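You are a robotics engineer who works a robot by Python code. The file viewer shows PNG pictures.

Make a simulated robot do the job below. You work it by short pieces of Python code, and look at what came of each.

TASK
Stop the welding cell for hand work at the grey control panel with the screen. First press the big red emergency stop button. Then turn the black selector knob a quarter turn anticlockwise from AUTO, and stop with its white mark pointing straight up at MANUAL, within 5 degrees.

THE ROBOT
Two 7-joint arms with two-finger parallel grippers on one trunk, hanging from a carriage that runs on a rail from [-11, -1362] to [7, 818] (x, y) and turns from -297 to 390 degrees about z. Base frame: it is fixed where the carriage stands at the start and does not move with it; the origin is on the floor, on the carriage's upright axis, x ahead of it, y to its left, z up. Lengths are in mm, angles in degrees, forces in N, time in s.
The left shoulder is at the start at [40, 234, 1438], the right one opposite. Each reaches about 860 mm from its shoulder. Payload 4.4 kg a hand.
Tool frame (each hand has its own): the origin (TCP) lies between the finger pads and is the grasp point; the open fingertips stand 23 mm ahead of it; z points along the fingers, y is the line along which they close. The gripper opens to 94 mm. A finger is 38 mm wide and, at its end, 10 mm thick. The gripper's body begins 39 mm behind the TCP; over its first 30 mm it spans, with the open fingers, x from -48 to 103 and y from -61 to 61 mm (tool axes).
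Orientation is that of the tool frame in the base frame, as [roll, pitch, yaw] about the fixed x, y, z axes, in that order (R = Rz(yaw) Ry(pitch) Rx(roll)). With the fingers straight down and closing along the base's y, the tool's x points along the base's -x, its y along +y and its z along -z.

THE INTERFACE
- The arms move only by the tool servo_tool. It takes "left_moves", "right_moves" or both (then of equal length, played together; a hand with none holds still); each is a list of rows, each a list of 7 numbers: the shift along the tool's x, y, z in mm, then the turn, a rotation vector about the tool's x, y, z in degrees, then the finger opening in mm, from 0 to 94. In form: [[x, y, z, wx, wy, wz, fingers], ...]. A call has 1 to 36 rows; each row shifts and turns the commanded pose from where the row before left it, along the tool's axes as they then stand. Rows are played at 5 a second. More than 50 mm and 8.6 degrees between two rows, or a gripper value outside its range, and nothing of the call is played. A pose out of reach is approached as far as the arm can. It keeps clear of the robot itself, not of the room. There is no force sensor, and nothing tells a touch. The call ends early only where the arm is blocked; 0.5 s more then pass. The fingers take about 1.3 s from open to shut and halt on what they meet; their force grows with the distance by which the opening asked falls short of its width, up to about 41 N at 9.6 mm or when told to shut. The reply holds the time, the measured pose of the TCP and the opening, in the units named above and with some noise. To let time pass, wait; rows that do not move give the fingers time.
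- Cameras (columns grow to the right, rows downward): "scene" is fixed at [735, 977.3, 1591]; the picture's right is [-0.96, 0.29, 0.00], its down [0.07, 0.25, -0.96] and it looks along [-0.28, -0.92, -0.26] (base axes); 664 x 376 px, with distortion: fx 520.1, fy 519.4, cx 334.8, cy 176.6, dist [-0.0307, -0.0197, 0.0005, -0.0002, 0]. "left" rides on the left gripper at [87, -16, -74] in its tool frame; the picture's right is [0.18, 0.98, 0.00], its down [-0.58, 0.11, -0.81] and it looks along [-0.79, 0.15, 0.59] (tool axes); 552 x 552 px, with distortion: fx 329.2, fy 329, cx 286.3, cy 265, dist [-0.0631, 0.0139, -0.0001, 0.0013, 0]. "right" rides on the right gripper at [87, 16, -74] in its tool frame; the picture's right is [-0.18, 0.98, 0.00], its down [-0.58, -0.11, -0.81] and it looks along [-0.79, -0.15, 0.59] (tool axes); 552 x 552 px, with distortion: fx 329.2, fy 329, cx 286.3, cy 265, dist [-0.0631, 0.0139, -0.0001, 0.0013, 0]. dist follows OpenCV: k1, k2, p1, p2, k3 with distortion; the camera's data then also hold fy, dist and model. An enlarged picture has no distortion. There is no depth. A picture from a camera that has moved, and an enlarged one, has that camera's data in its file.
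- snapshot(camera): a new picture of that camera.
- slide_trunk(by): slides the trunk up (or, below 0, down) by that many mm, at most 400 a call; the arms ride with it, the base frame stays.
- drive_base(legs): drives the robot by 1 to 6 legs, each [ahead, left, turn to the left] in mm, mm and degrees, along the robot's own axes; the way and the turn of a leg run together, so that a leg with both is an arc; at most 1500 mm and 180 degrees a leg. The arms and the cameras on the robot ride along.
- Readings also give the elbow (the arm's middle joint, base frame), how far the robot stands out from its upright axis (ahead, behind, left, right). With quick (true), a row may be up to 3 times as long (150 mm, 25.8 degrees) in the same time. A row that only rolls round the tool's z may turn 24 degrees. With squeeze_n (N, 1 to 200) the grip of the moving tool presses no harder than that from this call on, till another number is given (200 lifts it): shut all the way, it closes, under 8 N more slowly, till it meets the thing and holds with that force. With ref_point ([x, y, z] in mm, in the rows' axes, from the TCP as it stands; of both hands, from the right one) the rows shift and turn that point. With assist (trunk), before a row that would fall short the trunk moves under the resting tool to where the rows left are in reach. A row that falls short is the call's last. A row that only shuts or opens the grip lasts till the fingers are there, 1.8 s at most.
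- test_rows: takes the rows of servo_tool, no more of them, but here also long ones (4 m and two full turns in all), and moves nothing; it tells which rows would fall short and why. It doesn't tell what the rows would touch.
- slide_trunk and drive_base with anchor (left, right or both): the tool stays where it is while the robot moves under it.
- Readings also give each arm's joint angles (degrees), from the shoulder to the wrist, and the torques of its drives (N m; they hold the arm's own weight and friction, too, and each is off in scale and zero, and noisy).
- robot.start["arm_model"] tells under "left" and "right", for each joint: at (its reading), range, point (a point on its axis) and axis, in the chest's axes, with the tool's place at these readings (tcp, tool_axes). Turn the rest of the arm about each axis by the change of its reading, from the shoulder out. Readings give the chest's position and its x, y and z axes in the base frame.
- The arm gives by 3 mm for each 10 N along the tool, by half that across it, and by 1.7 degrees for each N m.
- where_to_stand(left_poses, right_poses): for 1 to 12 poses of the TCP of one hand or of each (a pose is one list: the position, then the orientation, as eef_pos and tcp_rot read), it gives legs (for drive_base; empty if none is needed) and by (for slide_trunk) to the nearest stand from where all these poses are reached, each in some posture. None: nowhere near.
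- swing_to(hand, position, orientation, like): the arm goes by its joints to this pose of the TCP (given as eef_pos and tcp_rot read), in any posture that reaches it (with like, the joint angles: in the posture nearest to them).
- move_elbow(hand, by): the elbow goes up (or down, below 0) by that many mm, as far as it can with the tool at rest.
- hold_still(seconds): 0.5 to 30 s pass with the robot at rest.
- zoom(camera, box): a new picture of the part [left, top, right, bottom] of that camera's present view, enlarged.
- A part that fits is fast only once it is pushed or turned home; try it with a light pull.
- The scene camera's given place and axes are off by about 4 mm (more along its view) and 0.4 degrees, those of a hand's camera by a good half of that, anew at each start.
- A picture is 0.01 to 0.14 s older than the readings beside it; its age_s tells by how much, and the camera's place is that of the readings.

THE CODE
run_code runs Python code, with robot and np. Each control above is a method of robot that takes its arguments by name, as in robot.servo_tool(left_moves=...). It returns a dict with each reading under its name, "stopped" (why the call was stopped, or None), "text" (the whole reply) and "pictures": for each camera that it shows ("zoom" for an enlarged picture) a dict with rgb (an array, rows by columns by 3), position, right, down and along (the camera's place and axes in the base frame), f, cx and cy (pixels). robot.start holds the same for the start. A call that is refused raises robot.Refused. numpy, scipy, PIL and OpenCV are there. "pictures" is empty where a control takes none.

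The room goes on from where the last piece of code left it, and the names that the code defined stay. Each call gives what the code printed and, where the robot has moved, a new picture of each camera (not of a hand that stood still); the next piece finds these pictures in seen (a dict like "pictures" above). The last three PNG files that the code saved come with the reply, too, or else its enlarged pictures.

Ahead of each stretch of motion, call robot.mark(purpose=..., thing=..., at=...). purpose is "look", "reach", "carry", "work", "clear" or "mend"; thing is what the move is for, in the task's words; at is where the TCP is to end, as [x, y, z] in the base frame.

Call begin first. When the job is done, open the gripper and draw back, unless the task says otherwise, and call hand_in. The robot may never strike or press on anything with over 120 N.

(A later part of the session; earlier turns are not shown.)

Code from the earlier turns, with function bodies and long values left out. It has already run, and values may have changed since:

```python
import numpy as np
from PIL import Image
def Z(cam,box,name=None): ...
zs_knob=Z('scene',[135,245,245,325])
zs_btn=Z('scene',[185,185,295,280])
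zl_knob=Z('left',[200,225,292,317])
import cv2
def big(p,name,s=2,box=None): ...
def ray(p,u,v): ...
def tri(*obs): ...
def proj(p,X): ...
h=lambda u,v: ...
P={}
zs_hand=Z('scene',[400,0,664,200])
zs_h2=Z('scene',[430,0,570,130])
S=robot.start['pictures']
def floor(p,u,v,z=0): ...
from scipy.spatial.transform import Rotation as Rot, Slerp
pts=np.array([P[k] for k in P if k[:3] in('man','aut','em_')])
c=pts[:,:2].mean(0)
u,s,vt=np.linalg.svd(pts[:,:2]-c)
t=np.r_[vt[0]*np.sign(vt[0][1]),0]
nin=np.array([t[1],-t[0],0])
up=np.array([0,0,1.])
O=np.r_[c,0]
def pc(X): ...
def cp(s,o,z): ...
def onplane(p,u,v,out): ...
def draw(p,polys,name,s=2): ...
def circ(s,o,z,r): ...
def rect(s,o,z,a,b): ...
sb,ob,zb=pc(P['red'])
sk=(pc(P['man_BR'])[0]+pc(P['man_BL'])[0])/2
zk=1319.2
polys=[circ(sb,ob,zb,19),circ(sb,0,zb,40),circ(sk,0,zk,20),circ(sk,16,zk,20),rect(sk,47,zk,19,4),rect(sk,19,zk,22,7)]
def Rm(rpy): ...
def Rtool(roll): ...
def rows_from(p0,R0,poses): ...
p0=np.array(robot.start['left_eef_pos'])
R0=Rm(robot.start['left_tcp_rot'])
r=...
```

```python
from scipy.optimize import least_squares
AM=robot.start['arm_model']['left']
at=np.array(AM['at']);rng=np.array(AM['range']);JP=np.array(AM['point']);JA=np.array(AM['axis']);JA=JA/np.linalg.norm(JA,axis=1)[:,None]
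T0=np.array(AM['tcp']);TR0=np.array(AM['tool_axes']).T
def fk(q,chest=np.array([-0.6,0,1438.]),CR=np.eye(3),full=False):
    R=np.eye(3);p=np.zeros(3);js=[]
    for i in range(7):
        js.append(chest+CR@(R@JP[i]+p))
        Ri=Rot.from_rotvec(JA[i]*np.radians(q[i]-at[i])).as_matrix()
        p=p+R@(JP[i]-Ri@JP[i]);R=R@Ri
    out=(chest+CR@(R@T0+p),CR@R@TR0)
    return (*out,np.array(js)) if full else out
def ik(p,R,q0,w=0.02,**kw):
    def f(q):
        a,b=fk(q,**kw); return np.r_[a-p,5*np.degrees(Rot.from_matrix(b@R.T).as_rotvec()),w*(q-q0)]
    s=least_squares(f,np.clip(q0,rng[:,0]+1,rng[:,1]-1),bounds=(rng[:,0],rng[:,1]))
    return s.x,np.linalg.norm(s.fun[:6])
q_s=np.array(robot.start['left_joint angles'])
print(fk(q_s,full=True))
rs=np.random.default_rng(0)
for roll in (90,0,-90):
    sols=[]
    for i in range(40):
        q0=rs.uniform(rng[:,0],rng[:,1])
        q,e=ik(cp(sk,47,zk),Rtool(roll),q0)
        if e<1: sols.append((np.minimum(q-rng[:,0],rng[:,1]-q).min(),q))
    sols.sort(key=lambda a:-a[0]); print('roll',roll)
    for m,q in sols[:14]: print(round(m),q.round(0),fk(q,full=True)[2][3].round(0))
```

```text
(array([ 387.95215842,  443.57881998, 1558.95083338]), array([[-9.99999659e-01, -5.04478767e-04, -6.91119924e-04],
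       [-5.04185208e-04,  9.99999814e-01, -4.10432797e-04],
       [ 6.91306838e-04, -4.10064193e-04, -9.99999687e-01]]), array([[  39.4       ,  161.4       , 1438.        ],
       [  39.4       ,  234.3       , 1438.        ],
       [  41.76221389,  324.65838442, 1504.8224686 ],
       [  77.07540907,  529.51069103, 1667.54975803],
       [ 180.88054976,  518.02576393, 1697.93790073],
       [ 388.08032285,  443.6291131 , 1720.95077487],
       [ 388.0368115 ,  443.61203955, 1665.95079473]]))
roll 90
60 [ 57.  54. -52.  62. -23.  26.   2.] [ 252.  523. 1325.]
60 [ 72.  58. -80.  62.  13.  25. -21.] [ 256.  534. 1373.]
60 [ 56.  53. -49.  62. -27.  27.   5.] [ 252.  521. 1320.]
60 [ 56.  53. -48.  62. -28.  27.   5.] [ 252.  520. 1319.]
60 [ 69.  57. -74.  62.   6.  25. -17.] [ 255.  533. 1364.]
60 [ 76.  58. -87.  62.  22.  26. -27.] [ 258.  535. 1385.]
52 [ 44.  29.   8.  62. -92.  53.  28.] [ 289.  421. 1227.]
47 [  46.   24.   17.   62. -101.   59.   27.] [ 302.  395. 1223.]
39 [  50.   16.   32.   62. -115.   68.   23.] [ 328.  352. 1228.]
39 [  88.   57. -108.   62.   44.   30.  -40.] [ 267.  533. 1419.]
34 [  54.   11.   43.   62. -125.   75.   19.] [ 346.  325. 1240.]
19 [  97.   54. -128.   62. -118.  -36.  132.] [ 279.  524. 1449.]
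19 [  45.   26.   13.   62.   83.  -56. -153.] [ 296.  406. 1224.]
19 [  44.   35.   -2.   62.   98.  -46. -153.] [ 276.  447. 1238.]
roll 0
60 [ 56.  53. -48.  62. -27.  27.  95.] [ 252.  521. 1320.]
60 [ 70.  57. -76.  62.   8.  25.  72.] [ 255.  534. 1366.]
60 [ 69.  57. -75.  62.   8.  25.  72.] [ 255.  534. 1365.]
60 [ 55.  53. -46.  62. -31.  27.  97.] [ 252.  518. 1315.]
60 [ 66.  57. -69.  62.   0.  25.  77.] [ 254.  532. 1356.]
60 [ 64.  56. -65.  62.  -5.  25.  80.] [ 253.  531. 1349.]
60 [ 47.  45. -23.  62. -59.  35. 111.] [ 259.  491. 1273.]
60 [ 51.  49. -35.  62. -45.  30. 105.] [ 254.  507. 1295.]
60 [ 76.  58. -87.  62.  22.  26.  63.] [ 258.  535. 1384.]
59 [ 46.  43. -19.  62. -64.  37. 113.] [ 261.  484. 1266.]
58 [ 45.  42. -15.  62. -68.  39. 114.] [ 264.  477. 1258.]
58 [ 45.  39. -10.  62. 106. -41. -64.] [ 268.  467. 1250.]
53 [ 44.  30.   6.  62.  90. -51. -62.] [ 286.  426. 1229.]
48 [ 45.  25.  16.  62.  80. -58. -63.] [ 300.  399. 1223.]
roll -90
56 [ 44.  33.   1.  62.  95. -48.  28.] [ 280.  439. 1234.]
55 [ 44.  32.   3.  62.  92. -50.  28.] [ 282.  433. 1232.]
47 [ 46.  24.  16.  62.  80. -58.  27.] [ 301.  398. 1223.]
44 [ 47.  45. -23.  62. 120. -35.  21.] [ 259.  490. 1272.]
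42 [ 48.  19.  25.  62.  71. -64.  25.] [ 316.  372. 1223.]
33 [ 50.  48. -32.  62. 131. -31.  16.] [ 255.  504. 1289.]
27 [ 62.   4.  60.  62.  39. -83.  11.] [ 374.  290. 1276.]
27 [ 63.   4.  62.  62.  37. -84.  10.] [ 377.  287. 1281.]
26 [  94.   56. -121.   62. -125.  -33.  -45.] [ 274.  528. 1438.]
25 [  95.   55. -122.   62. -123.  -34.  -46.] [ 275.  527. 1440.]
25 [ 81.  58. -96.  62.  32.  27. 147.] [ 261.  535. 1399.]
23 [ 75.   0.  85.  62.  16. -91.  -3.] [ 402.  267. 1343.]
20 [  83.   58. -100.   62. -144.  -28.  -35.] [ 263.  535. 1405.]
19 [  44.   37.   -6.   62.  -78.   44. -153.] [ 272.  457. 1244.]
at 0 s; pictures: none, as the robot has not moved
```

```python
def rpy(R): return [float(a) for a in Rot.from_matrix(R).as_euler('xyz',degrees=True)]
def follow(q,seq,**kw):
    out=[];p,R=fk(q,**kw)
    for p1,R1,*_ in seq:
        n=int(max(np.linalg.norm(p1-p)/25,np.degrees(Rot.from_matrix(R.T@R1).magnitude())/6,1))+1
        sl=Slerp([0,1],Rot.from_matrix([R,R1]))
        for a in np.linspace(0,1,n+1)[1:]:
            q,e=ik(p+(p1-p)*a,sl(a).as_matrix(),q,**kw)
        p,R=p1,R1; out.append((q,e))
    return out
rb,rk=0,90
seq=[(cp(sb,ob+23+60,zb),Rtool(rb),0),(cp(sb,ob+23-20,zb),Rtool(rb),0),(cp(sb,ob+23+40,zb),Rtool(rb),0),
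           (cp(sk,110,zk),Rtool(rk),50),(cp(sk,47,zk),Rtool(rk),50),(cp(sk,47,zk),Rtool(rk-90),0),(cp(sk,200,zk),Rtool(rk-90),50)]
for dz in (0,-120,-240,-320):
    print(dz)
    ch=np.array([-0.6,0,1438.+dz])
    for q,e in follow(q_s,seq,chest=ch): print('  ',q.round(0),round(e,1),fk(q,chest=ch,full=True)[2][3].round(0))
r=robot.where_to_stand(left_poses=[[*map(float,p),*rpy(R)] for p,R,g in seq]);print(r['text'])
```

```text
0
   [-66. 109.  40. 108. -80. -28. 170.] 0.0 [ 176.  583. 1473.]
   [-66. 125.  35.  98. -69. -36. 172.] 4.6 [ 261.  530. 1509.]
   [-63. 115.  34. 105. -77. -33. 172.] 0.0 [ 204.  568. 1493.]
   [ -66.  125.   24.   73. -101.  -46.  123.] 0.0 [ 254.  536. 1502.]
   [-66. 146.  -0.  66. -75. -60. 126.] 11.3 [ 334.  446. 1535.]
   [-66. 124.  35.  86. -68. -30. 172.] 82.6 [ 255.  535. 1506.]
   [-66.  99.  44.  99. -85. -21. 172.] 77.2 [ 123.  601. 1451.]
-120
   [-66. 102.  63. 111. -51.  -6. 144.] 0.2 [ 141.  595. 1348.]
   [-66. 116.  58. 100. -60. -12. 159.] 0.0 [ 217.  560. 1379.]
   [-61. 106.  56. 109. -59.  -9. 155.] 0.0 [ 161.  587. 1365.]
   [ -57.  116.   40.   77. -131.  -29.  146.] 0.0 [ 205.  562. 1396.]
   [ -65.  125.   44.   66. -126.  -30.  146.] 0.0 [ 261.  527. 1397.]
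   [-66. 118.  56.  84. -71.  -9. 172.] 68.4 [ 229.  552. 1383.]
   [-66.  98.  63.  86.  11.  25.  82.] 0.1 [ 117.  602. 1337.]
-240
   [-25. 112.  30. 108.  98.   4.  12.] 0.0 [ 130.  574. 1329.]
   [-37. 126.  33.  97. 104.  12.  13.] 0.0 [ 201.  526. 1372.]
   [-28. 117.  30. 105. 102.   7.  11.] 0.0 [ 148.  562. 1347.]
   [-38. 125.  22.  73.  50.  32. -20.] 0.0 [ 201.  533. 1360.]
   [-48. 133.  27.  62.  54.  33. -19.] 0.0 [ 257.  497. 1356.]
   [-45. 139.  15.  62.  69.  39.  66.] 0.0 [ 264.  475. 1379.]
   [-17. 125.  -4.  83.  59.  40.  64.] 0.0 [ 133.  542. 1392.]
-320
   [-29. 112.  46. 102. 116. -10.  -3.] 0.0 [ 138.  572. 1250.]
   [-43. 123.  55.  91. 120.  -7.  -6.] 0.0 [ 205.  536. 1270.]
   [-33. 115.  49.  99. 117.  -9.  -4.] 0.0 [ 154.  564. 1258.]
   [ -66.  117.   88.   66.  144.  -33. -137.] 0.0 [ 220.  554. 1197.]
   [ -66.  127.   83.   54.  154.  -32. -145.] 0.0 [ 269.  515. 1216.]
   [-62. 128.  73.  54. 164. -31. -60.] 0.0 [ 265.  513. 1230.]
   [-45. 106.  65.  76. 152. -34. -50.] 0.0 [ 140.  587. 1200.]
solution.py:74: UserWarning: Gimbal lock detected. Setting third angle to zero since it is not possible to uniquely determine all angles.
legs: [[0.5, 67.2, 0.0], [0.0, 0.0, -15.0]]
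by: 0.0
at 0 s; pictures: scene
```

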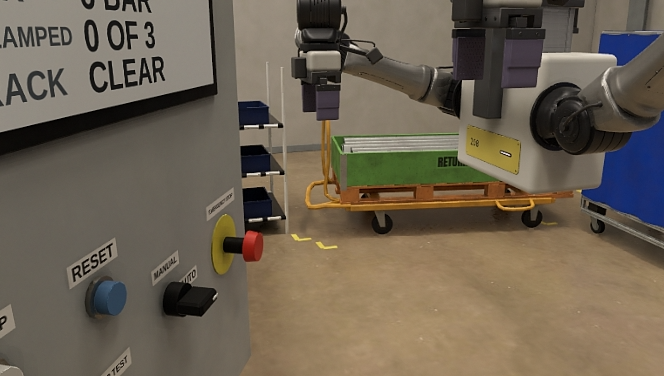

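```python
import warnings; warnings.filterwarnings('ignore')
hand_pts=np.array([[x,y,z] for x in(-48,103) for y in(-61,61) for z in(-39,-110)]+[[x,y,23] for x in(-19,19) for y in(-57,57)])
def sim(qa,qb):
    pa=fk(qa)[0];pb=fk(qb)[0];d=(pb-pa)/np.linalg.norm(pb-pa)
    for a in np.linspace(0,1,11):
        p,R,js=fk(qa+(qb-qa)*a,full=True)
        H=p+hand_pts@R.T
        print(f'  {a:.1f}',p.round(0),'z',R[:,2].round(2),'off',round(np.linalg.norm(np.cross(p-pa,d))),'out',round(min(pc(x)[1] for x in H)),'elbow',js[3].round(0))
pre=cp(sb,ob+23+70,zb)
for roll,q0 in [(-90,[30,40,-10,100,110,-45,20]),(-90,[30,55,-30,100,130,-30,20]),(90,[50,60,-50,100,-20,25,0]),(0,[30,55,-30,100,130,-30,-60])]:
    q,e=ik(pre,Rtool(roll),np.array(q0,float)); print(roll,q.round(0),e); sim(q_s,q)
    rk=90 if roll>=0 else -90
    seq=[(cp(sb,ob+23-20,zb),Rtool(roll),0),(cp(sb,ob+23+40,zb),Rtool(roll),0),
           (cp(sk,110,zk),Rtool(rk),50),(cp(sk,47,zk),Rtool(rk),50),(cp(sk,47,zk),Rtool(rk-90),0),(cp(sk,200,zk),Rtool(rk-90),50)]
    for q2,e in follow(q,seq): print('    ->',q2.round(0),round(e,1),fk(q2,full=True)[2][3].round(0))
```

```text
-90 [ 14.  39.   7. 109.  78. -38.  61.] 0.015653607475850484
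  0.0 [ 388.  444. 1559.] z [-0. -0. -1.] off 0 out 260 elbow [  77.  530. 1668.]
  0.1 [ 402.  469. 1527.] z [ 0.13 -0.1  -0.99] off 33 out 264 elbow [  71.  562. 1620.]
  0.2 [ 418.  488. 1493.] z [ 0.25 -0.19 -0.95] off 60 out 266 elbow [  67.  586. 1568.]
  0.3 [ 435.  499. 1459.] z [ 0.37 -0.27 -0.89] off 80 out 258 elbow [  66.  602. 1513.]
  0.4 [ 454.  502. 1427.] z [ 0.49 -0.35 -0.8 ] off 91 out 242 elbow [  68.  609. 1456.]
  0.5 [ 474.  497. 1396.] z [ 0.59 -0.41 -0.7 ] off 95 out 224 elbow [  74.  607. 1400.]
  0.6 [ 494.  485. 1369.] z [ 0.68 -0.45 -0.58] off 90 out 204 elbow [  82.  596. 1344.]
  0.7 [ 514.  466. 1348.] z [ 0.75 -0.49 -0.45] off 78 out 183 elbow [  94.  576. 1291.]
  0.8 [ 534.  441. 1332.] z [ 0.81 -0.5  -0.3 ] off 58 out 161 elbow [ 107.  548. 1243.]
  0.9 [ 552.  412. 1322.] z [ 0.86 -0.5  -0.15] off 32 out 140 elbow [ 122.  513. 1200.]
  1.0 [ 567.  379. 1320.] z [ 0.88 -0.47  0.  ] off 0 out 120 elbow [ 138.  471. 1163.]
    -> [ 27.  32.  -3.  97.  71. -38.  60.] 0.0 [ 214.  431. 1170.]
    -> [ 19.  36.   4. 105.  75. -38.  61.] 0.0 [ 165.  458. 1163.]
    -> [ 35.  37.   7.  73.  96. -50.  32.] 0.0 [ 233.  465. 1212.]
    -> [ 44.  32.   2.  62.  93. -49.  28.] 0.0 [ 281.  436. 1233.]
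    -> [ 44.  34.   0.  62.  96. -47. 117.] 0.0 [ 278.  442. 1235.]
    -> [ 21.  44.  16.  83. 103. -52. 123.] 0.0 [ 160.  500. 1202.]
-90 [ 15.  59. -11. 109.  84. -15.  69.] 0.04894353090344833
  0.0 [ 388.  444. 1559.] z [-0. -0. -1.] off 0 out 260 elbow [  77.  530. 1668.]
  0.1 [ 406.  468. 1527.] z [ 0.14 -0.08 -0.99] off 32 out 259 elbow [  71.  555. 1631.]
  0.2 [ 426.  486. 1494.] z [ 0.27 -0.16 -0.95] off 58 out 258 elbow [  66.  577. 1591.]
  0.3 [ 446.  498. 1461.] z [ 0.4  -0.23 -0.89] off 78 out 247 elbow [  65.  593. 1549.]
  0.4 [ 466.  502. 1429.] z [ 0.51 -0.29 -0.81] off 90 out 230 elbow [  65.  603. 1505.]
  0.5 [ 486.  499. 1399.] z [ 0.62 -0.34 -0.71] off 95 out 213 elbow [  68.  608. 1461.]
  0.6 [ 506.  488. 1373.] z [ 0.71 -0.38 -0.6 ] off 91 out 194 elbow [  74.  608. 1416.]
  0.7 [ 524.  470. 1351.] z [ 0.78 -0.42 -0.47] off 80 out 175 elbow [  82.  602. 1372.]
  0.8 [ 542.  445. 1334.] z [ 0.83 -0.45 -0.32] off 60 out 155 elbow [  93.  590. 1330.]
  0.9 [ 556.  415. 1324.] z [ 0.87 -0.47 -0.16] off 33 out 137 elbow [ 105.  574. 1290.]
  1.0 [ 567.  379. 1320.] z [ 0.88 -0.47  0.  ] off 0 out 120 elbow [ 119.  552. 1253.]
    -> [ 31.  46. -20.  97.  76. -22.  70.] 0.0 [ 202.  498. 1225.]
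    -> [ 21.  54. -14. 105.  80. -18.  71.] 0.0 [ 148.  533. 1238.]
    -> [ 34.  45.  -4.  73. 108. -42.  29.] 0.0 [ 216.  497. 1235.]
    -> [ 44.  39.  -9.  62. 105. -42.  26.] 0.0 [ 269.  464. 1248.]
    -> [ 46.  43. -19.  62. 116. -37. 113.] 0.0 [ 261.  484. 1265.]
    -> [ 17.  58.   1.  83. 127. -37. 114.] 0.0 [ 128.  552. 1258.]
90 [ 27.  72. -34. 109. -19.  -0.   1.] 0.010129377294526546
  0.0 [ 388.  444. 1559.] z [-0. -0. -1.] off 0 out 260 elbow [  77.  530. 1668.]
  0.1 [ 415.  500. 1530.] z [ 0.2   0.1  -0.97] off 64 out 267 elbow [  67.  552. 1638.]
  0.2 [ 440.  550. 1503.] z [ 0.38  0.21 -0.9 ] off 120 out 274 elbow [  59.  570. 1605.]
  0.3 [ 463.  588. 1479.] z [ 0.53  0.3  -0.79] off 164 out 277 elbow [  55.  586. 1570.]
  0.4 [ 486.  610. 1457.] z [ 0.67  0.35 -0.65] off 194 out 274 elbow [  55.  597. 1535.]
  0.5 [ 509.  615. 1435.] z [ 0.79  0.35 -0.5 ] off 205 out 258 elbow [  58.  605. 1498.]
  0.6 [ 532.  601. 1415.] z [ 0.89  0.28 -0.35] off 198 out 235 elbow [  64.  609. 1462.]
  0.7 [ 551.  567. 1393.] z [ 0.96  0.15 -0.21] off 172 out 206 elbow [  75.  608. 1426.]
  0.8 [ 565.  516. 1371.] z [ 0.99 -0.03 -0.1 ] off 129 out 175 elbow [  88.  604. 1392.]
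  0.9 [ 571.  452. 1347.] z [ 0.97 -0.25 -0.03] off 70 out 145 elbow [ 105.  596. 1359.]
  1.0 [ 567.  379. 1320.] z [ 0.88 -0.47 -0.  ] off 0 out 120 elbow [ 124.  584. 1330.]
    -> [ 52.  62. -58.  97. -17.  -2.   0.] 0.0 [ 208.  552. 1329.]
    -> [ 38.  69. -45. 105. -18.  -1.   1.] 0.0 [ 153.  576. 1329.]
    -> [ 48.  63. -45.  73. -20.  25.   1.] 0.0 [ 196.  557. 1327.]
    -> [ 57.  54. -51.  62. -24.  26.   3.] 0.0 [ 252.  522. 1324.]
    -> [ 67.  57. -71.  62.   2.  25.  76.] 0.0 [ 254.  533. 1359.]
    -> [ 50.  79. -62.  83.  17.  28.  65.] 0.0 [ 124.  597. 1387.]
0 [ 15.  60. -12. 109.  85. -14. -21.] 0.04807766074989418
  0.0 [ 388.  444. 1559.] z [-0. -0. -1.] off 0 out 260 elbow [  77.  530. 1668.]
  0.1 [ 407.  468. 1527.] z [ 0.14 -0.08 -0.99] off 32 out 264 elbow [  71.  555. 1631.]
  0.2 [ 426.  487. 1494.] z [ 0.27 -0.16 -0.95] off 58 out 265 elbow [  66.  576. 1592.]
  0.3 [ 446.  498. 1461.] z [ 0.4  -0.22 -0.89] off 78 out 261 elbow [  64.  592. 1551.]
  0.4 [ 466.  503. 1429.] z [ 0.51 -0.28 -0.81] off 91 out 248 elbow [  65.  603. 1508.]
  0.5 [ 486.  500. 1400.] z [ 0.62 -0.33 -0.71] off 95 out 231 elbow [  68.  608. 1464.]
  0.6 [ 506.  489. 1373.] z [ 0.71 -0.38 -0.6 ] off 92 out 211 elbow [  73.  608. 1420.]
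  0.7 [ 525.  471. 1351.] z [ 0.78 -0.42 -0.47] off 80 out 190 elbow [  82.  603. 1377.]
  0.8 [ 542.  446. 1335.] z [ 0.84 -0.44 -0.32] off 61 out 167 elbow [  92.  592. 1336.]
  0.9 [ 556.  415. 1324.] z [ 0.87 -0.46 -0.16] off 34 out 143 elbow [ 105.  576. 1296.]
  1.0 [ 567.  379. 1320.] z [ 0.88 -0.47  0.  ] off 0 out 120 elbow [ 119.  555. 1259.]
    -> [ 32.  47. -21.  97.  76. -21. -20.] 0.0 [ 202.  501. 1229.]
    -> [ 21.  55. -15. 105.  80. -17. -19.] 0.0 [ 148.  537. 1243.]
    -> [  34.   43.   -0.   73.  104.  -44. -150.] 0.0 [ 220.  488. 1227.]
    -> [  44.   37.   -5.   62.  101.  -44. -153.] 0.0 [ 272.  456. 1243.]
    -> [ 45.  41. -13.  62. 109. -40. -65.] 0.0 [ 265.  472. 1255.]
    -> [ 18.  54.   5.  83. 119. -41. -62.] 0.0 [ 135.  539. 1239.]
at 0 s; pictures: none, as the robot has not moved
```

```python
Rb=Rtool(-90)
pre=cp(sb,ob+23+80,zb)
q,e=ik(pre,Rb,np.array([14,41,5,109,80,-36,61.]));print(q.round(0),e,rpy(Rb))
robot.mark(purpose='reach',thing='big red emergency stop button',at=[float(a) for a in pre])
r=robot.swing_to(hand='left',position=[float(a) for a in pre],orientation=rpy(Rb),like=[float(a) for a in q])
print(r['text']); print(pre)
```

```text
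[ 11.  42.   7. 110.  80. -36.  62.] 0.00048729865451355056 [-90.0, 1.2722218725854067e-14, -118.09815686221407]
time_s: 3.1
left_eef_pos: [558.6, 383.7, 1319.9]
left_tcp_rot: [-89.8, 0.0, -118.2]
left_grip_width: 93.9
left_joint angles: [24.2, 73.2, -32.3, 110.0, 74.5, 1.4, 88.8]
left_joint torques: [12.72, 14.44, 9.1, 2.57, -0.02, 0.85, -0.09]
left_elbow: [116.6, 585.7, 1335.0]
right_eef_pos: [493.1, 63.3, 1470.4]
right_tcp_rot: [-180.0, 0.0, -180.0]
right_grip_width: 94.0
right_joint angles: [106.9, 5.6, -81.1, 80.6, -74.8, 102.7, -102.0]
right_joint torques: [19.4, 1.92, 8.47, -1.95, 0.27, 0.08, -0.07]
right_elbow: [398.1, -236.9, 1552.4]
trunk travel left (down, up): [-575.0, 195.0]
robot x, y, heading: [-1.7, 2.0, 0.0]
stands out: [588.0, 94.0, 665.0, 308.0]
chest position: [1.2, 0.3, 1439.4]
chest axes: [[1.0, 0.0, 0.0], [0.0, 1.0, -0.0001], [0.0, 0.0001, 1.0]]
[ 558.39419587  384.05963671 1320.20374986]
at 3 s; pictures: scene, left
```

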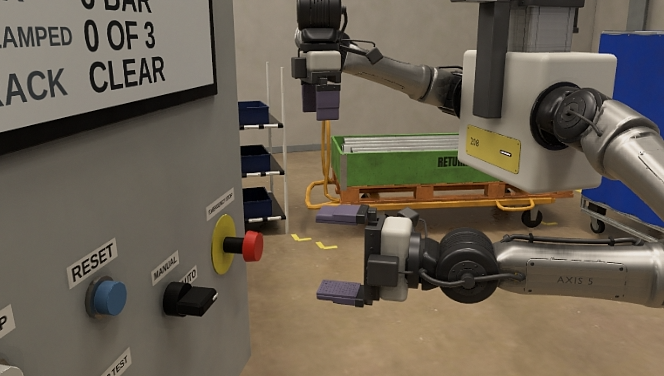

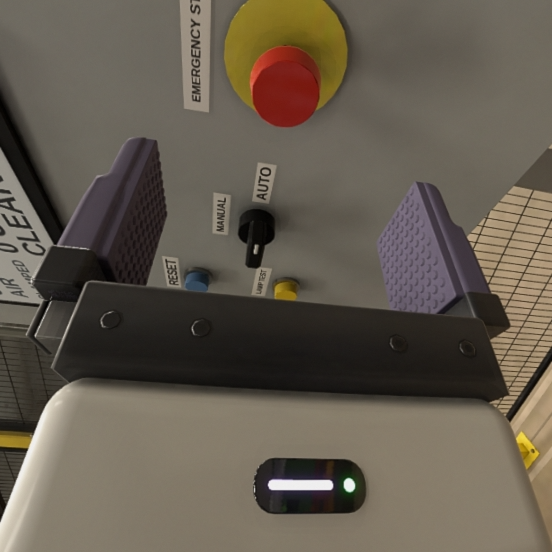

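```python
L1=seen['left']
zl1_btn=Z('left',[210,0,360,150]); zl1_knob=Z('left',[200,160,310,270])
polys=[circ(sb,ob,zb,19),circ(sb,1.5,zb,40),circ(sk,2,zk,18),circ(sk,19,zk,18),rect(sk,47,zk,17,4),rect(sk,22,zk,19.5,7)]
draw(zl1_btn,polys,'a.png');draw(zl1_knob,polys,'b.png')
pcur=pre.copy();Rcur=Rb.copy()
seq=[(cp(sb,ob+23-20,zb),Rb,0),(cp(sb,ob+23+30,zb),Rb,0),(cp(sk,110,zk),Rb,50),(cp(sk,47,zk),Rb,50),(cp(sk,47,zk),Rtool(-180),0),(cp(sk,200,zk),Rtool(-180),50)]
print(robot.test_rows(left_moves=rows_from(pcur,Rcur,seq))['text'])
for q2,e in follow(np.array(r['left_joint angles']),seq): print('    ->',q2.round(0),round(e,1),fk(q2,full=True)[2][3].round(0))
```

```text
3.44 times; it has an f, cx and cy of its own 1133.4 282.0 951.1 (552, 552, 3)
4.96 times; it has an f, cx and cy of its own 1631.9 433.4 526.8 (552, 552, 3)
left hand would fall short: row 5, 6 (row 5: joint 3, 7 at its end (1 is at the shoulder); short by 2.0 mm and 44.0 degrees; another posture of the arm reaches the last pose; with assist the robot looks for a place from which the rows are in reach)
    -> [ 40.  56. -39.  97.  72.  -9.  83.] 0.0 [ 203.  535. 1283.]
    -> [ 32.  64. -35. 104.  72.  -6.  87.] 0.0 [ 158.  562. 1298.]
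    -> [ 35.  48.  -9.  73. 114. -39.  28.] 0.0 [ 210.  508. 1246.]
    -> [ 45.  41. -14.  62. 110. -39.  25.] 0.0 [ 265.  474. 1256.]
    -> [ 48.  46. -26.  62. 125. -33. 110.] 0.0 [ 257.  496. 1279.]
    -> [ 18.  63.  -6.  83. 137. -33. 107.] 0.0 [ 122.  565. 1280.]
at 3 s; pictures: scene, a.png, b.png
```

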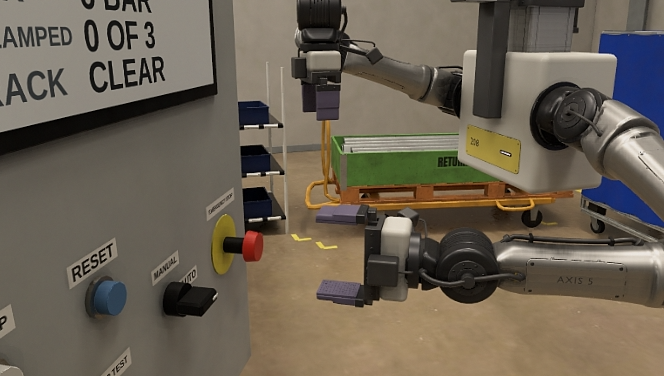

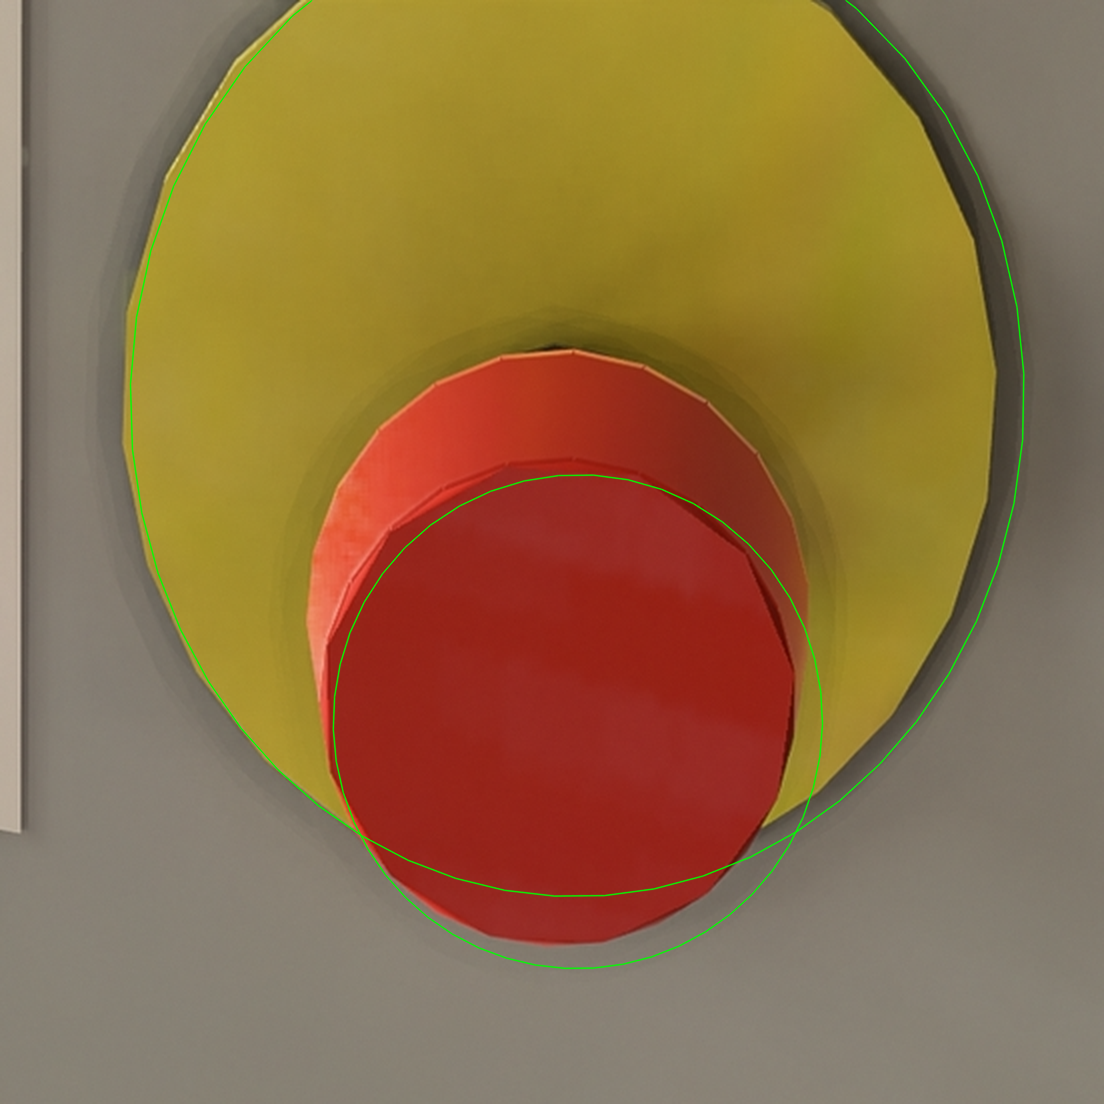

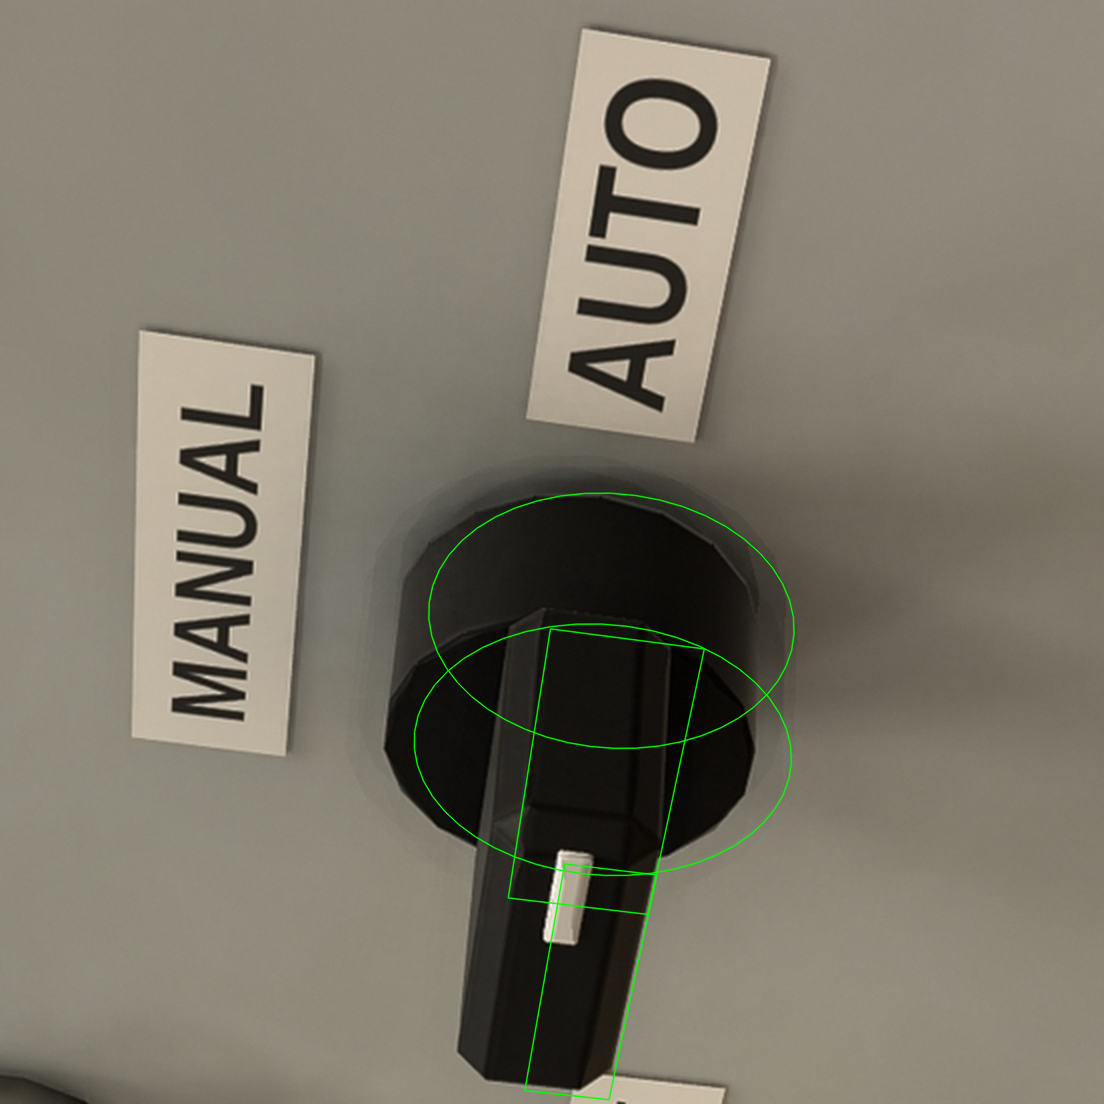

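```python
def tilt(R,deg): return Rot.from_rotvec(t*np.radians(deg)).as_matrix()@R   # + : fingers dip
print(tilt(Rb,15)[:,2])
base=[(cp(sb,ob+23-20,zb),Rb,0),(cp(sb,ob+23+25,zb),Rb,0)]
for tl in (8,15,25):
    seq=base+[(cp(sb+40,110,zb),tilt(Rb,tl),30),(cp(sk-20,115,zk),tilt(Rb,tl),50),(cp(sk,90,zk),Rb,50),(cp(sk,47,zk),Rb,50),(cp(sk,47,zk),Rtool(-135),0),(cp(sk,47,zk),Rtool(-185),0),(cp(sk,200,zk),Rtool(-185),50)]
    print(tl,robot.test_rows(left_moves=rows_from(pcur,Rcur,seq))['text'])
seq=base+[(cp(sb+70,110,zb),Rtool(0),30),(cp(sk,100,zk),Rtool(90),50),(cp(sk,47,zk),Rtool(90),50),(cp(sk,47,zk),Rtool(-5),0),(cp(sk,200,zk),Rtool(-5),50)]
print('other roll',robot.test_rows(left_moves=rows_from(pcur,Rcur,seq))['text'])
```

```text
[ 0.85208376 -0.45493513 -0.25881905]
8 every row is in reach
15 every row is in reach
25 every row is in reach
other roll every row is in reach
at 3 s; pictures: scene
```

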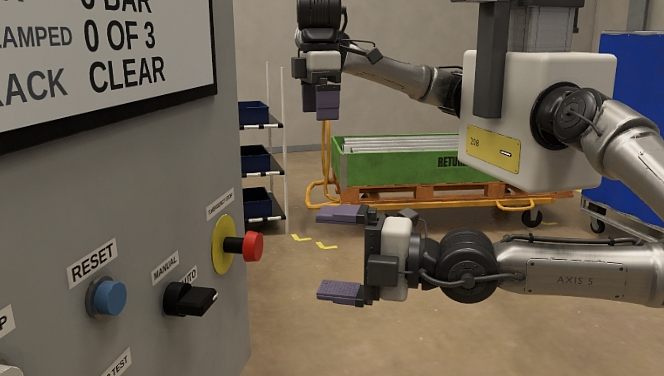

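```python
sb2,zb2=sb-1.2,zb+1.3
def go(poses,**kw):
    global pcur,Rcur
    rows=rows_from(pcur,Rcur,poses)
    r=robot.servo_tool(left_moves=rows,**kw)
    pcur,Rcur=poses[-1][0].copy(),poses[-1][1].copy()
    Rme=Rm(r['left_tcp_rot'])
    print('stopped',r['stopped'],'t',r['time_s'],'cmd',pc(pcur).round(1),'meas',pc(r['left_eef_pos']).round(1),'rot err(tool)',np.degrees(Rot.from_matrix(Rcur.T@Rme).as_rotvec()).round(2),'grip',r['left_grip_width'])
    print(' q',r['left_joint angles'],'tau',r['left_joint torques'],'elbow',r['left_elbow'],'chest',r['chest position'])
    return r
gaps=[76,69,61,52,43,35,27,20,14,9,5,1,-3,-7,-11,-15,-18,-20]
poses=[(cp(sb+(sb2-sb)*min(1,(i+1)/5),ob+23+g,zb+(zb2-zb)*min(1,(i+1)/5)),Rb,0) for i,g in enumerate(gaps)]
robot.mark(purpose='work',thing='big red emergency stop button',at=[float(a) for a in poses[-1][0]])
r=go(poses)
zs_btn2=Z('scene',[185,185,295,280])
draw(zs_btn2,[circ(sb,ob,zb,19),circ(sb,ob-10,zb,19)],'a.png');
```

```text
stopped None t 6.9 cmd [ -99.8   52.7 1321.5] meas [ -99.8   62.1 1322.2] rot err(tool) [0.2 0.  0.1] grip 0.0
 q [38.4, 57.0, -37.0, 98.6, 71.6, -9.1, 84.0] tau [17.92, 6.11, 7.75, -1.65, -0.19, 0.25, 0.03] elbow [193.9, 537.1, 1283.1] chest [-2.1, 0.8, 1438.9]
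3.95 times; it has an f, cx and cy of its own 2052.0 707.1 -33.2 (377, 664, 3)
at 7 s; pictures: scene, left, a.png
```

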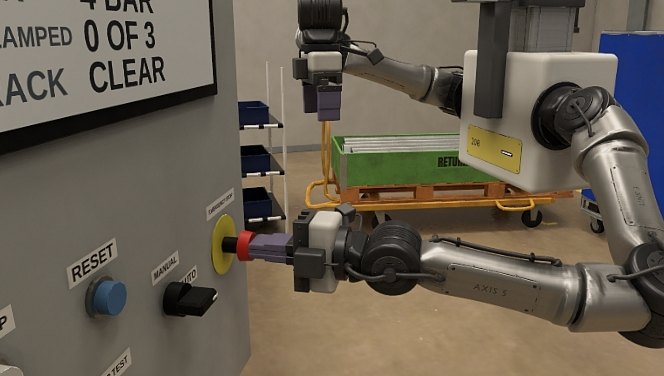

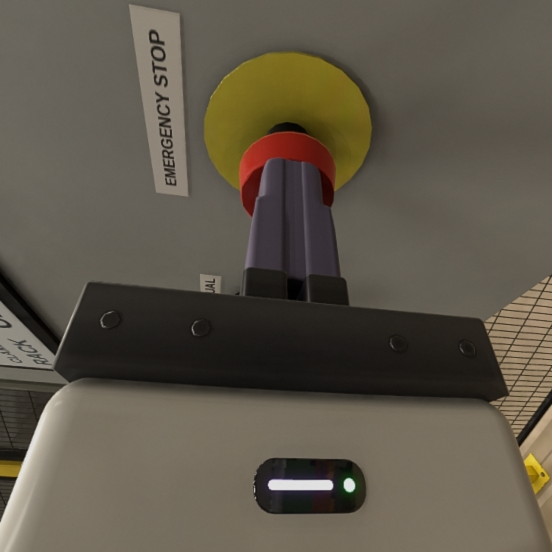

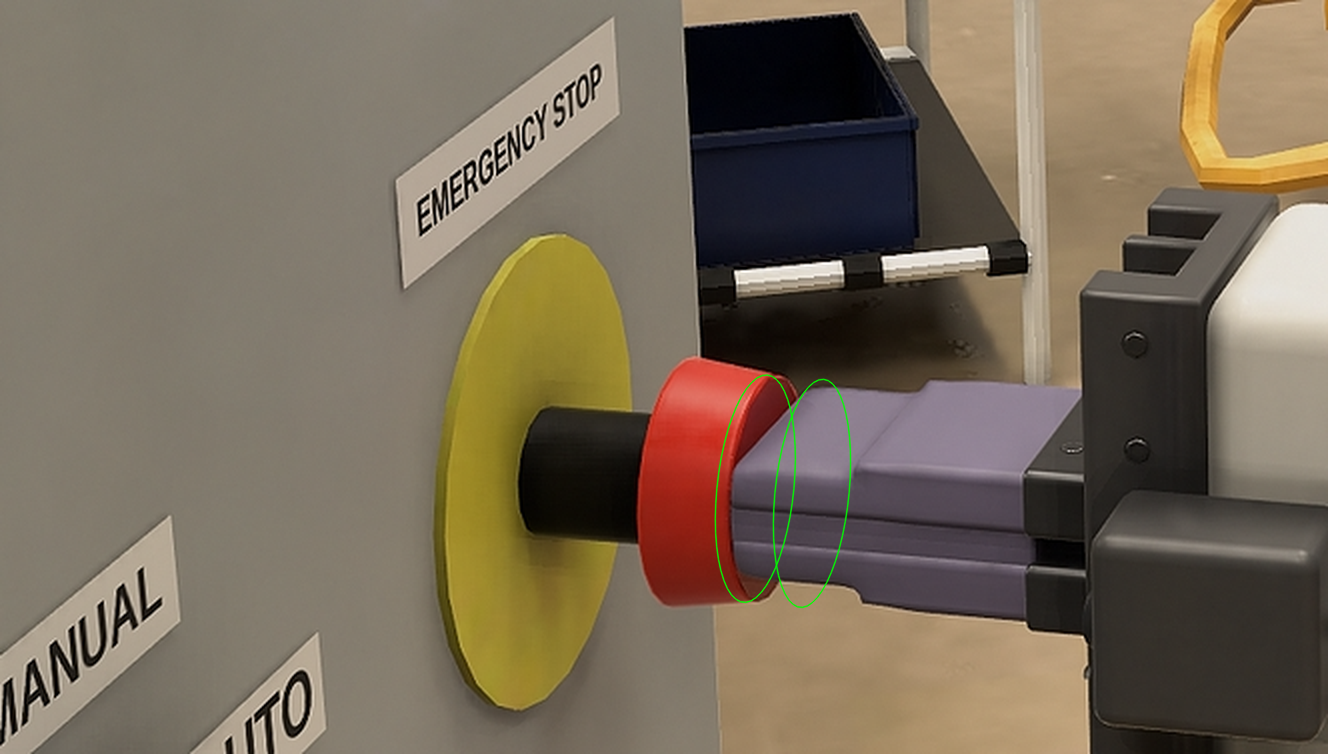

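```python
a=Z('scene',[0,0,240,136])
Image.fromarray(np.hstack([S['scene']['rgb'][:140,:240],seen['scene']['rgb'][:140,:240]])).resize((1440,420),Image.LANCZOS).save('a.png')
big(a,'b.png',1)
```

```text
2.68 times; it has an f, cx and cy of its own 1393.8 918.3 485.6 (377, 664, 3)
at 7 s; pictures: a.png, b.png
```

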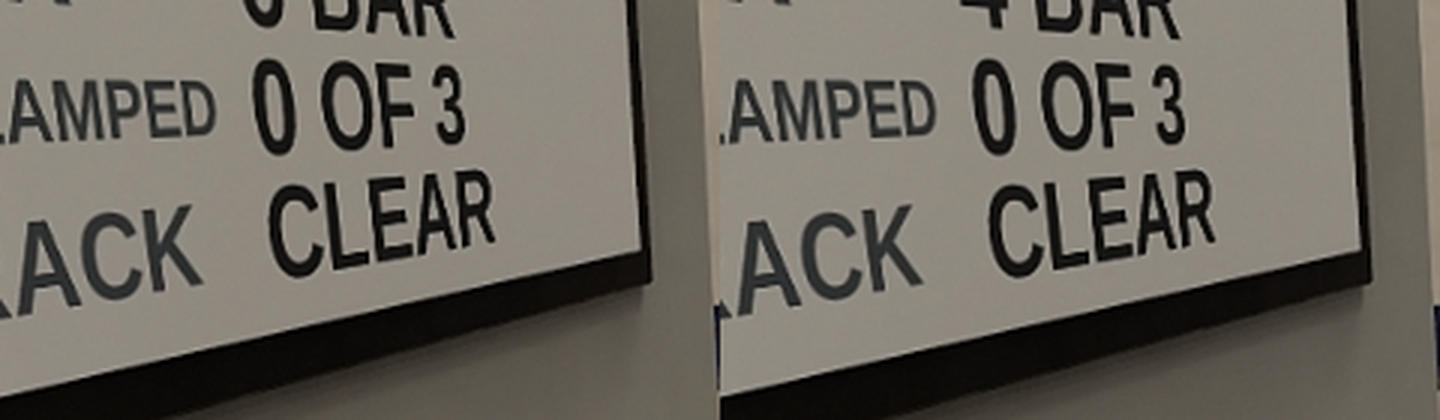

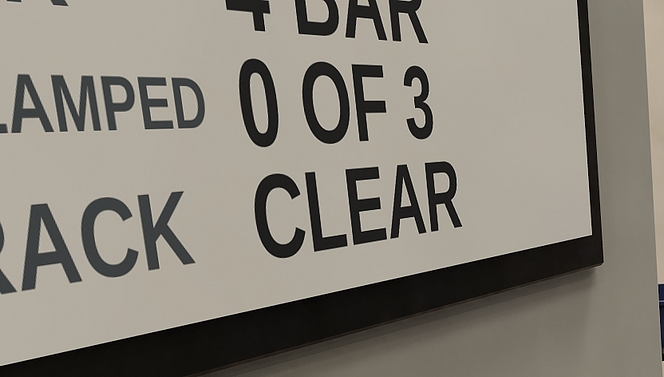

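```python
poses=[(cp(sb2,ob+23+g,zb2),Rb,0) for g in (-22,-24)]
robot.mark(purpose='work',thing='big red emergency stop button',at=[float(a) for a in poses[-1][0]])
r=go(poses)
zs_btn3=Z('scene',[185,185,295,280])
def redleft(p):
    im=p['rgb'].astype(float); m=(im[...,0]>1.9*im[...,1])&(im[...,0]>110)&(im[...,0]>1.9*im[...,2])
    return np.mean([np.argmax(m[v,250:])+250 for v in range(225,280)])
print([redleft(p) for p in (zs_btn,zs_btn2,zs_btn3)],'px per mm',(proj(zs_btn,cp(sb,35,zb))-proj(zs_btn,cp(sb,34,zb)))[0])
```

```text
stopped None t 7.6 cmd [ -99.8   48.7 1321.5] meas [ -99.9   61.9 1322.2] rot err(tool) [ 0.2 -0.1  0.1] grip 0.0
 q [38.2, 56.6, -36.5, 98.5, 70.7, -9.5, 84.5] tau [18.65, 4.42, 6.86, -2.96, -0.12, 0.16, -0.03] elbow [195.7, 536.6, 1280.0] chest [-1.9, -0.0, 1439.2]
3.95 times; it has an f, cx and cy of its own 2052.0 707.1 -33.2 (377, 664, 3)
[np.float64(342.7818181818182), np.float64(319.54545454545456), np.float64(319.54545454545456)] px per mm 2.8134298365163772
at 8 s; pictures: scene, 033_zoom.png
```

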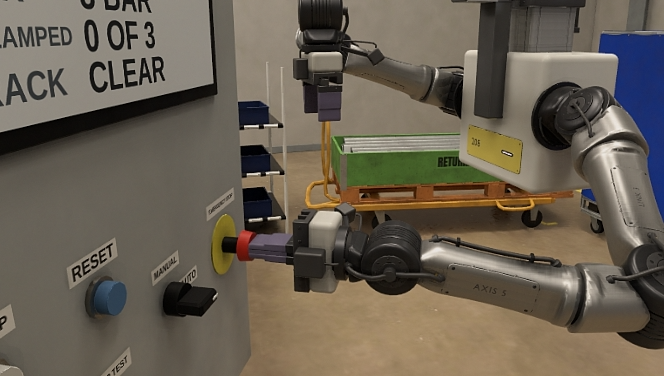

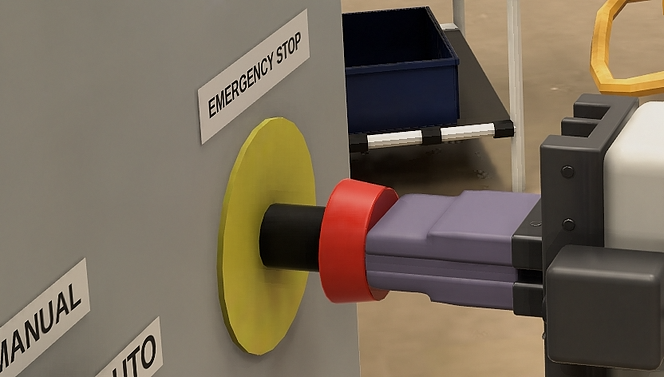

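```python
from scipy.interpolate import PchipInterpolator
sk1,zk1=sk-0.8,zk+2.8
rA=[(cp(sb2,o,zb2),Rb,0) for o in (56,67,81)]
W=np.array([[0,sb2,81,zb2,0,0],[1,sb2+3,96,zb2,2,6],[3,sb2+40,116,zb2,9,24],[6,sk1-32,119,zk1,10,44],[8,sk1-6,109,zk1,4,44],[10,sk1,96,zk1,0,44]])
f=PchipInterpolator(W[:,0],W[:,1:])
rB=[(cp(*f(i)[:3]),tilt(Rb,f(i)[3]),float(f(i)[4])) for i in range(1,11)]
rest=[(cp(sk1,45,zk1),Rb,44),(cp(sk1,45,zk1),Rtool(-135),0),(cp(sk1,45,zk1),Rtool(-186),0),(cp(sk1,200,zk1),Rtool(-186),50)]
pm,Rme=np.array(r['left_eef_pos']),Rm(r['left_tcp_rot'])
tt=robot.test_rows(left_moves=rows_from(pcur,Rcur,rA+rB+rest))['text'];print(tt)
if 'every row' in tt:
    robot.mark(purpose='reach',thing='black selector knob',at=[float(a) for a in rB[-1][0]])
    r=go(rA+rB)
    zs_btn4=Z('scene',[185,185,295,280]); print(redleft(zs_btn4))
```

```text
every row is in reach
stopped None t 10.7 cmd [  48.7   96.  1322. ] meas [  49.6   97.2 1322.3] rot err(tool) [-0.3 -0.2  0.1] grip 44.4
 q [38.5, 50.8, -17.7, 71.6, 121.0, -34.2, 24.7] tau [17.74, 13.09, 6.78, 5.59, 0.51, 0.46, 0.0] elbow [215.2, 520.1, 1267.3] chest [-0.0, 0.3, 1438.4]
3.95 times; it has an f, cx and cy of its own 2052.0 707.1 -33.2 (377, 664, 3)
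319.58181818181816
at 11 s; pictures: scene, right, left, 037_zoom.png
```

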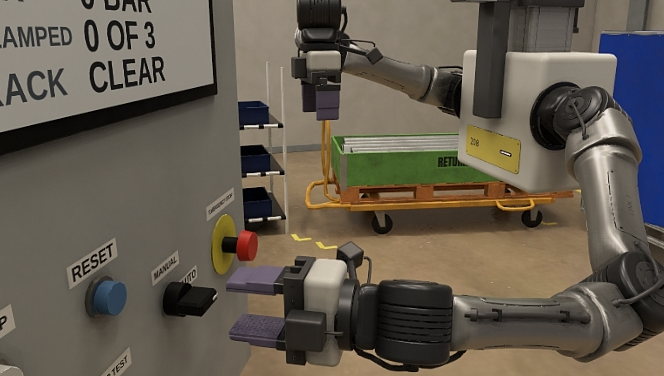

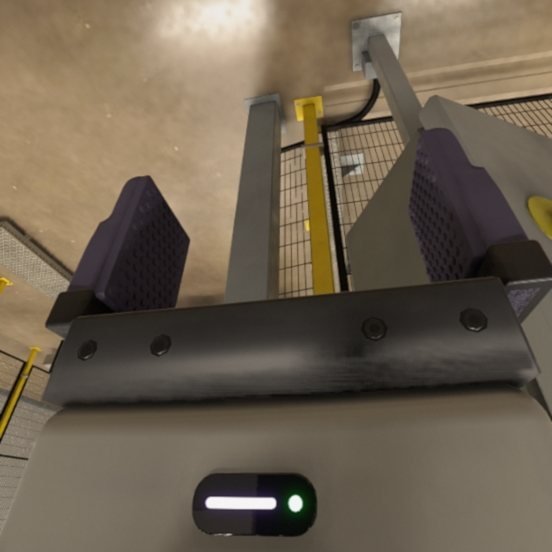

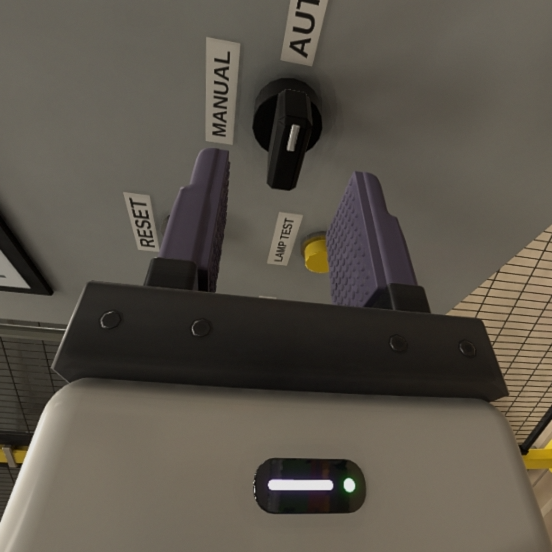

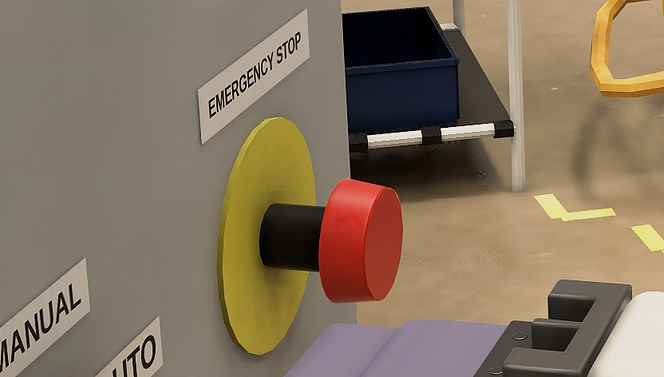

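```python
L2=seen['left']; r2=r
zl2=Z('left',[190,20,370,200]); big(zl2,'a.png',2)
zs2=Z('scene',[150,250,310,355]); big(zs2,'b.png',2)
```

```text
2.91 times; it has an f, cx and cy of its own 959.0 296.2 741.8 (552, 552, 3)
3.53 times; it has an f, cx and cy of its own 1838.2 705.0 -260.0 (377, 664, 3)
at 11 s; pictures: a.png, b.png
```

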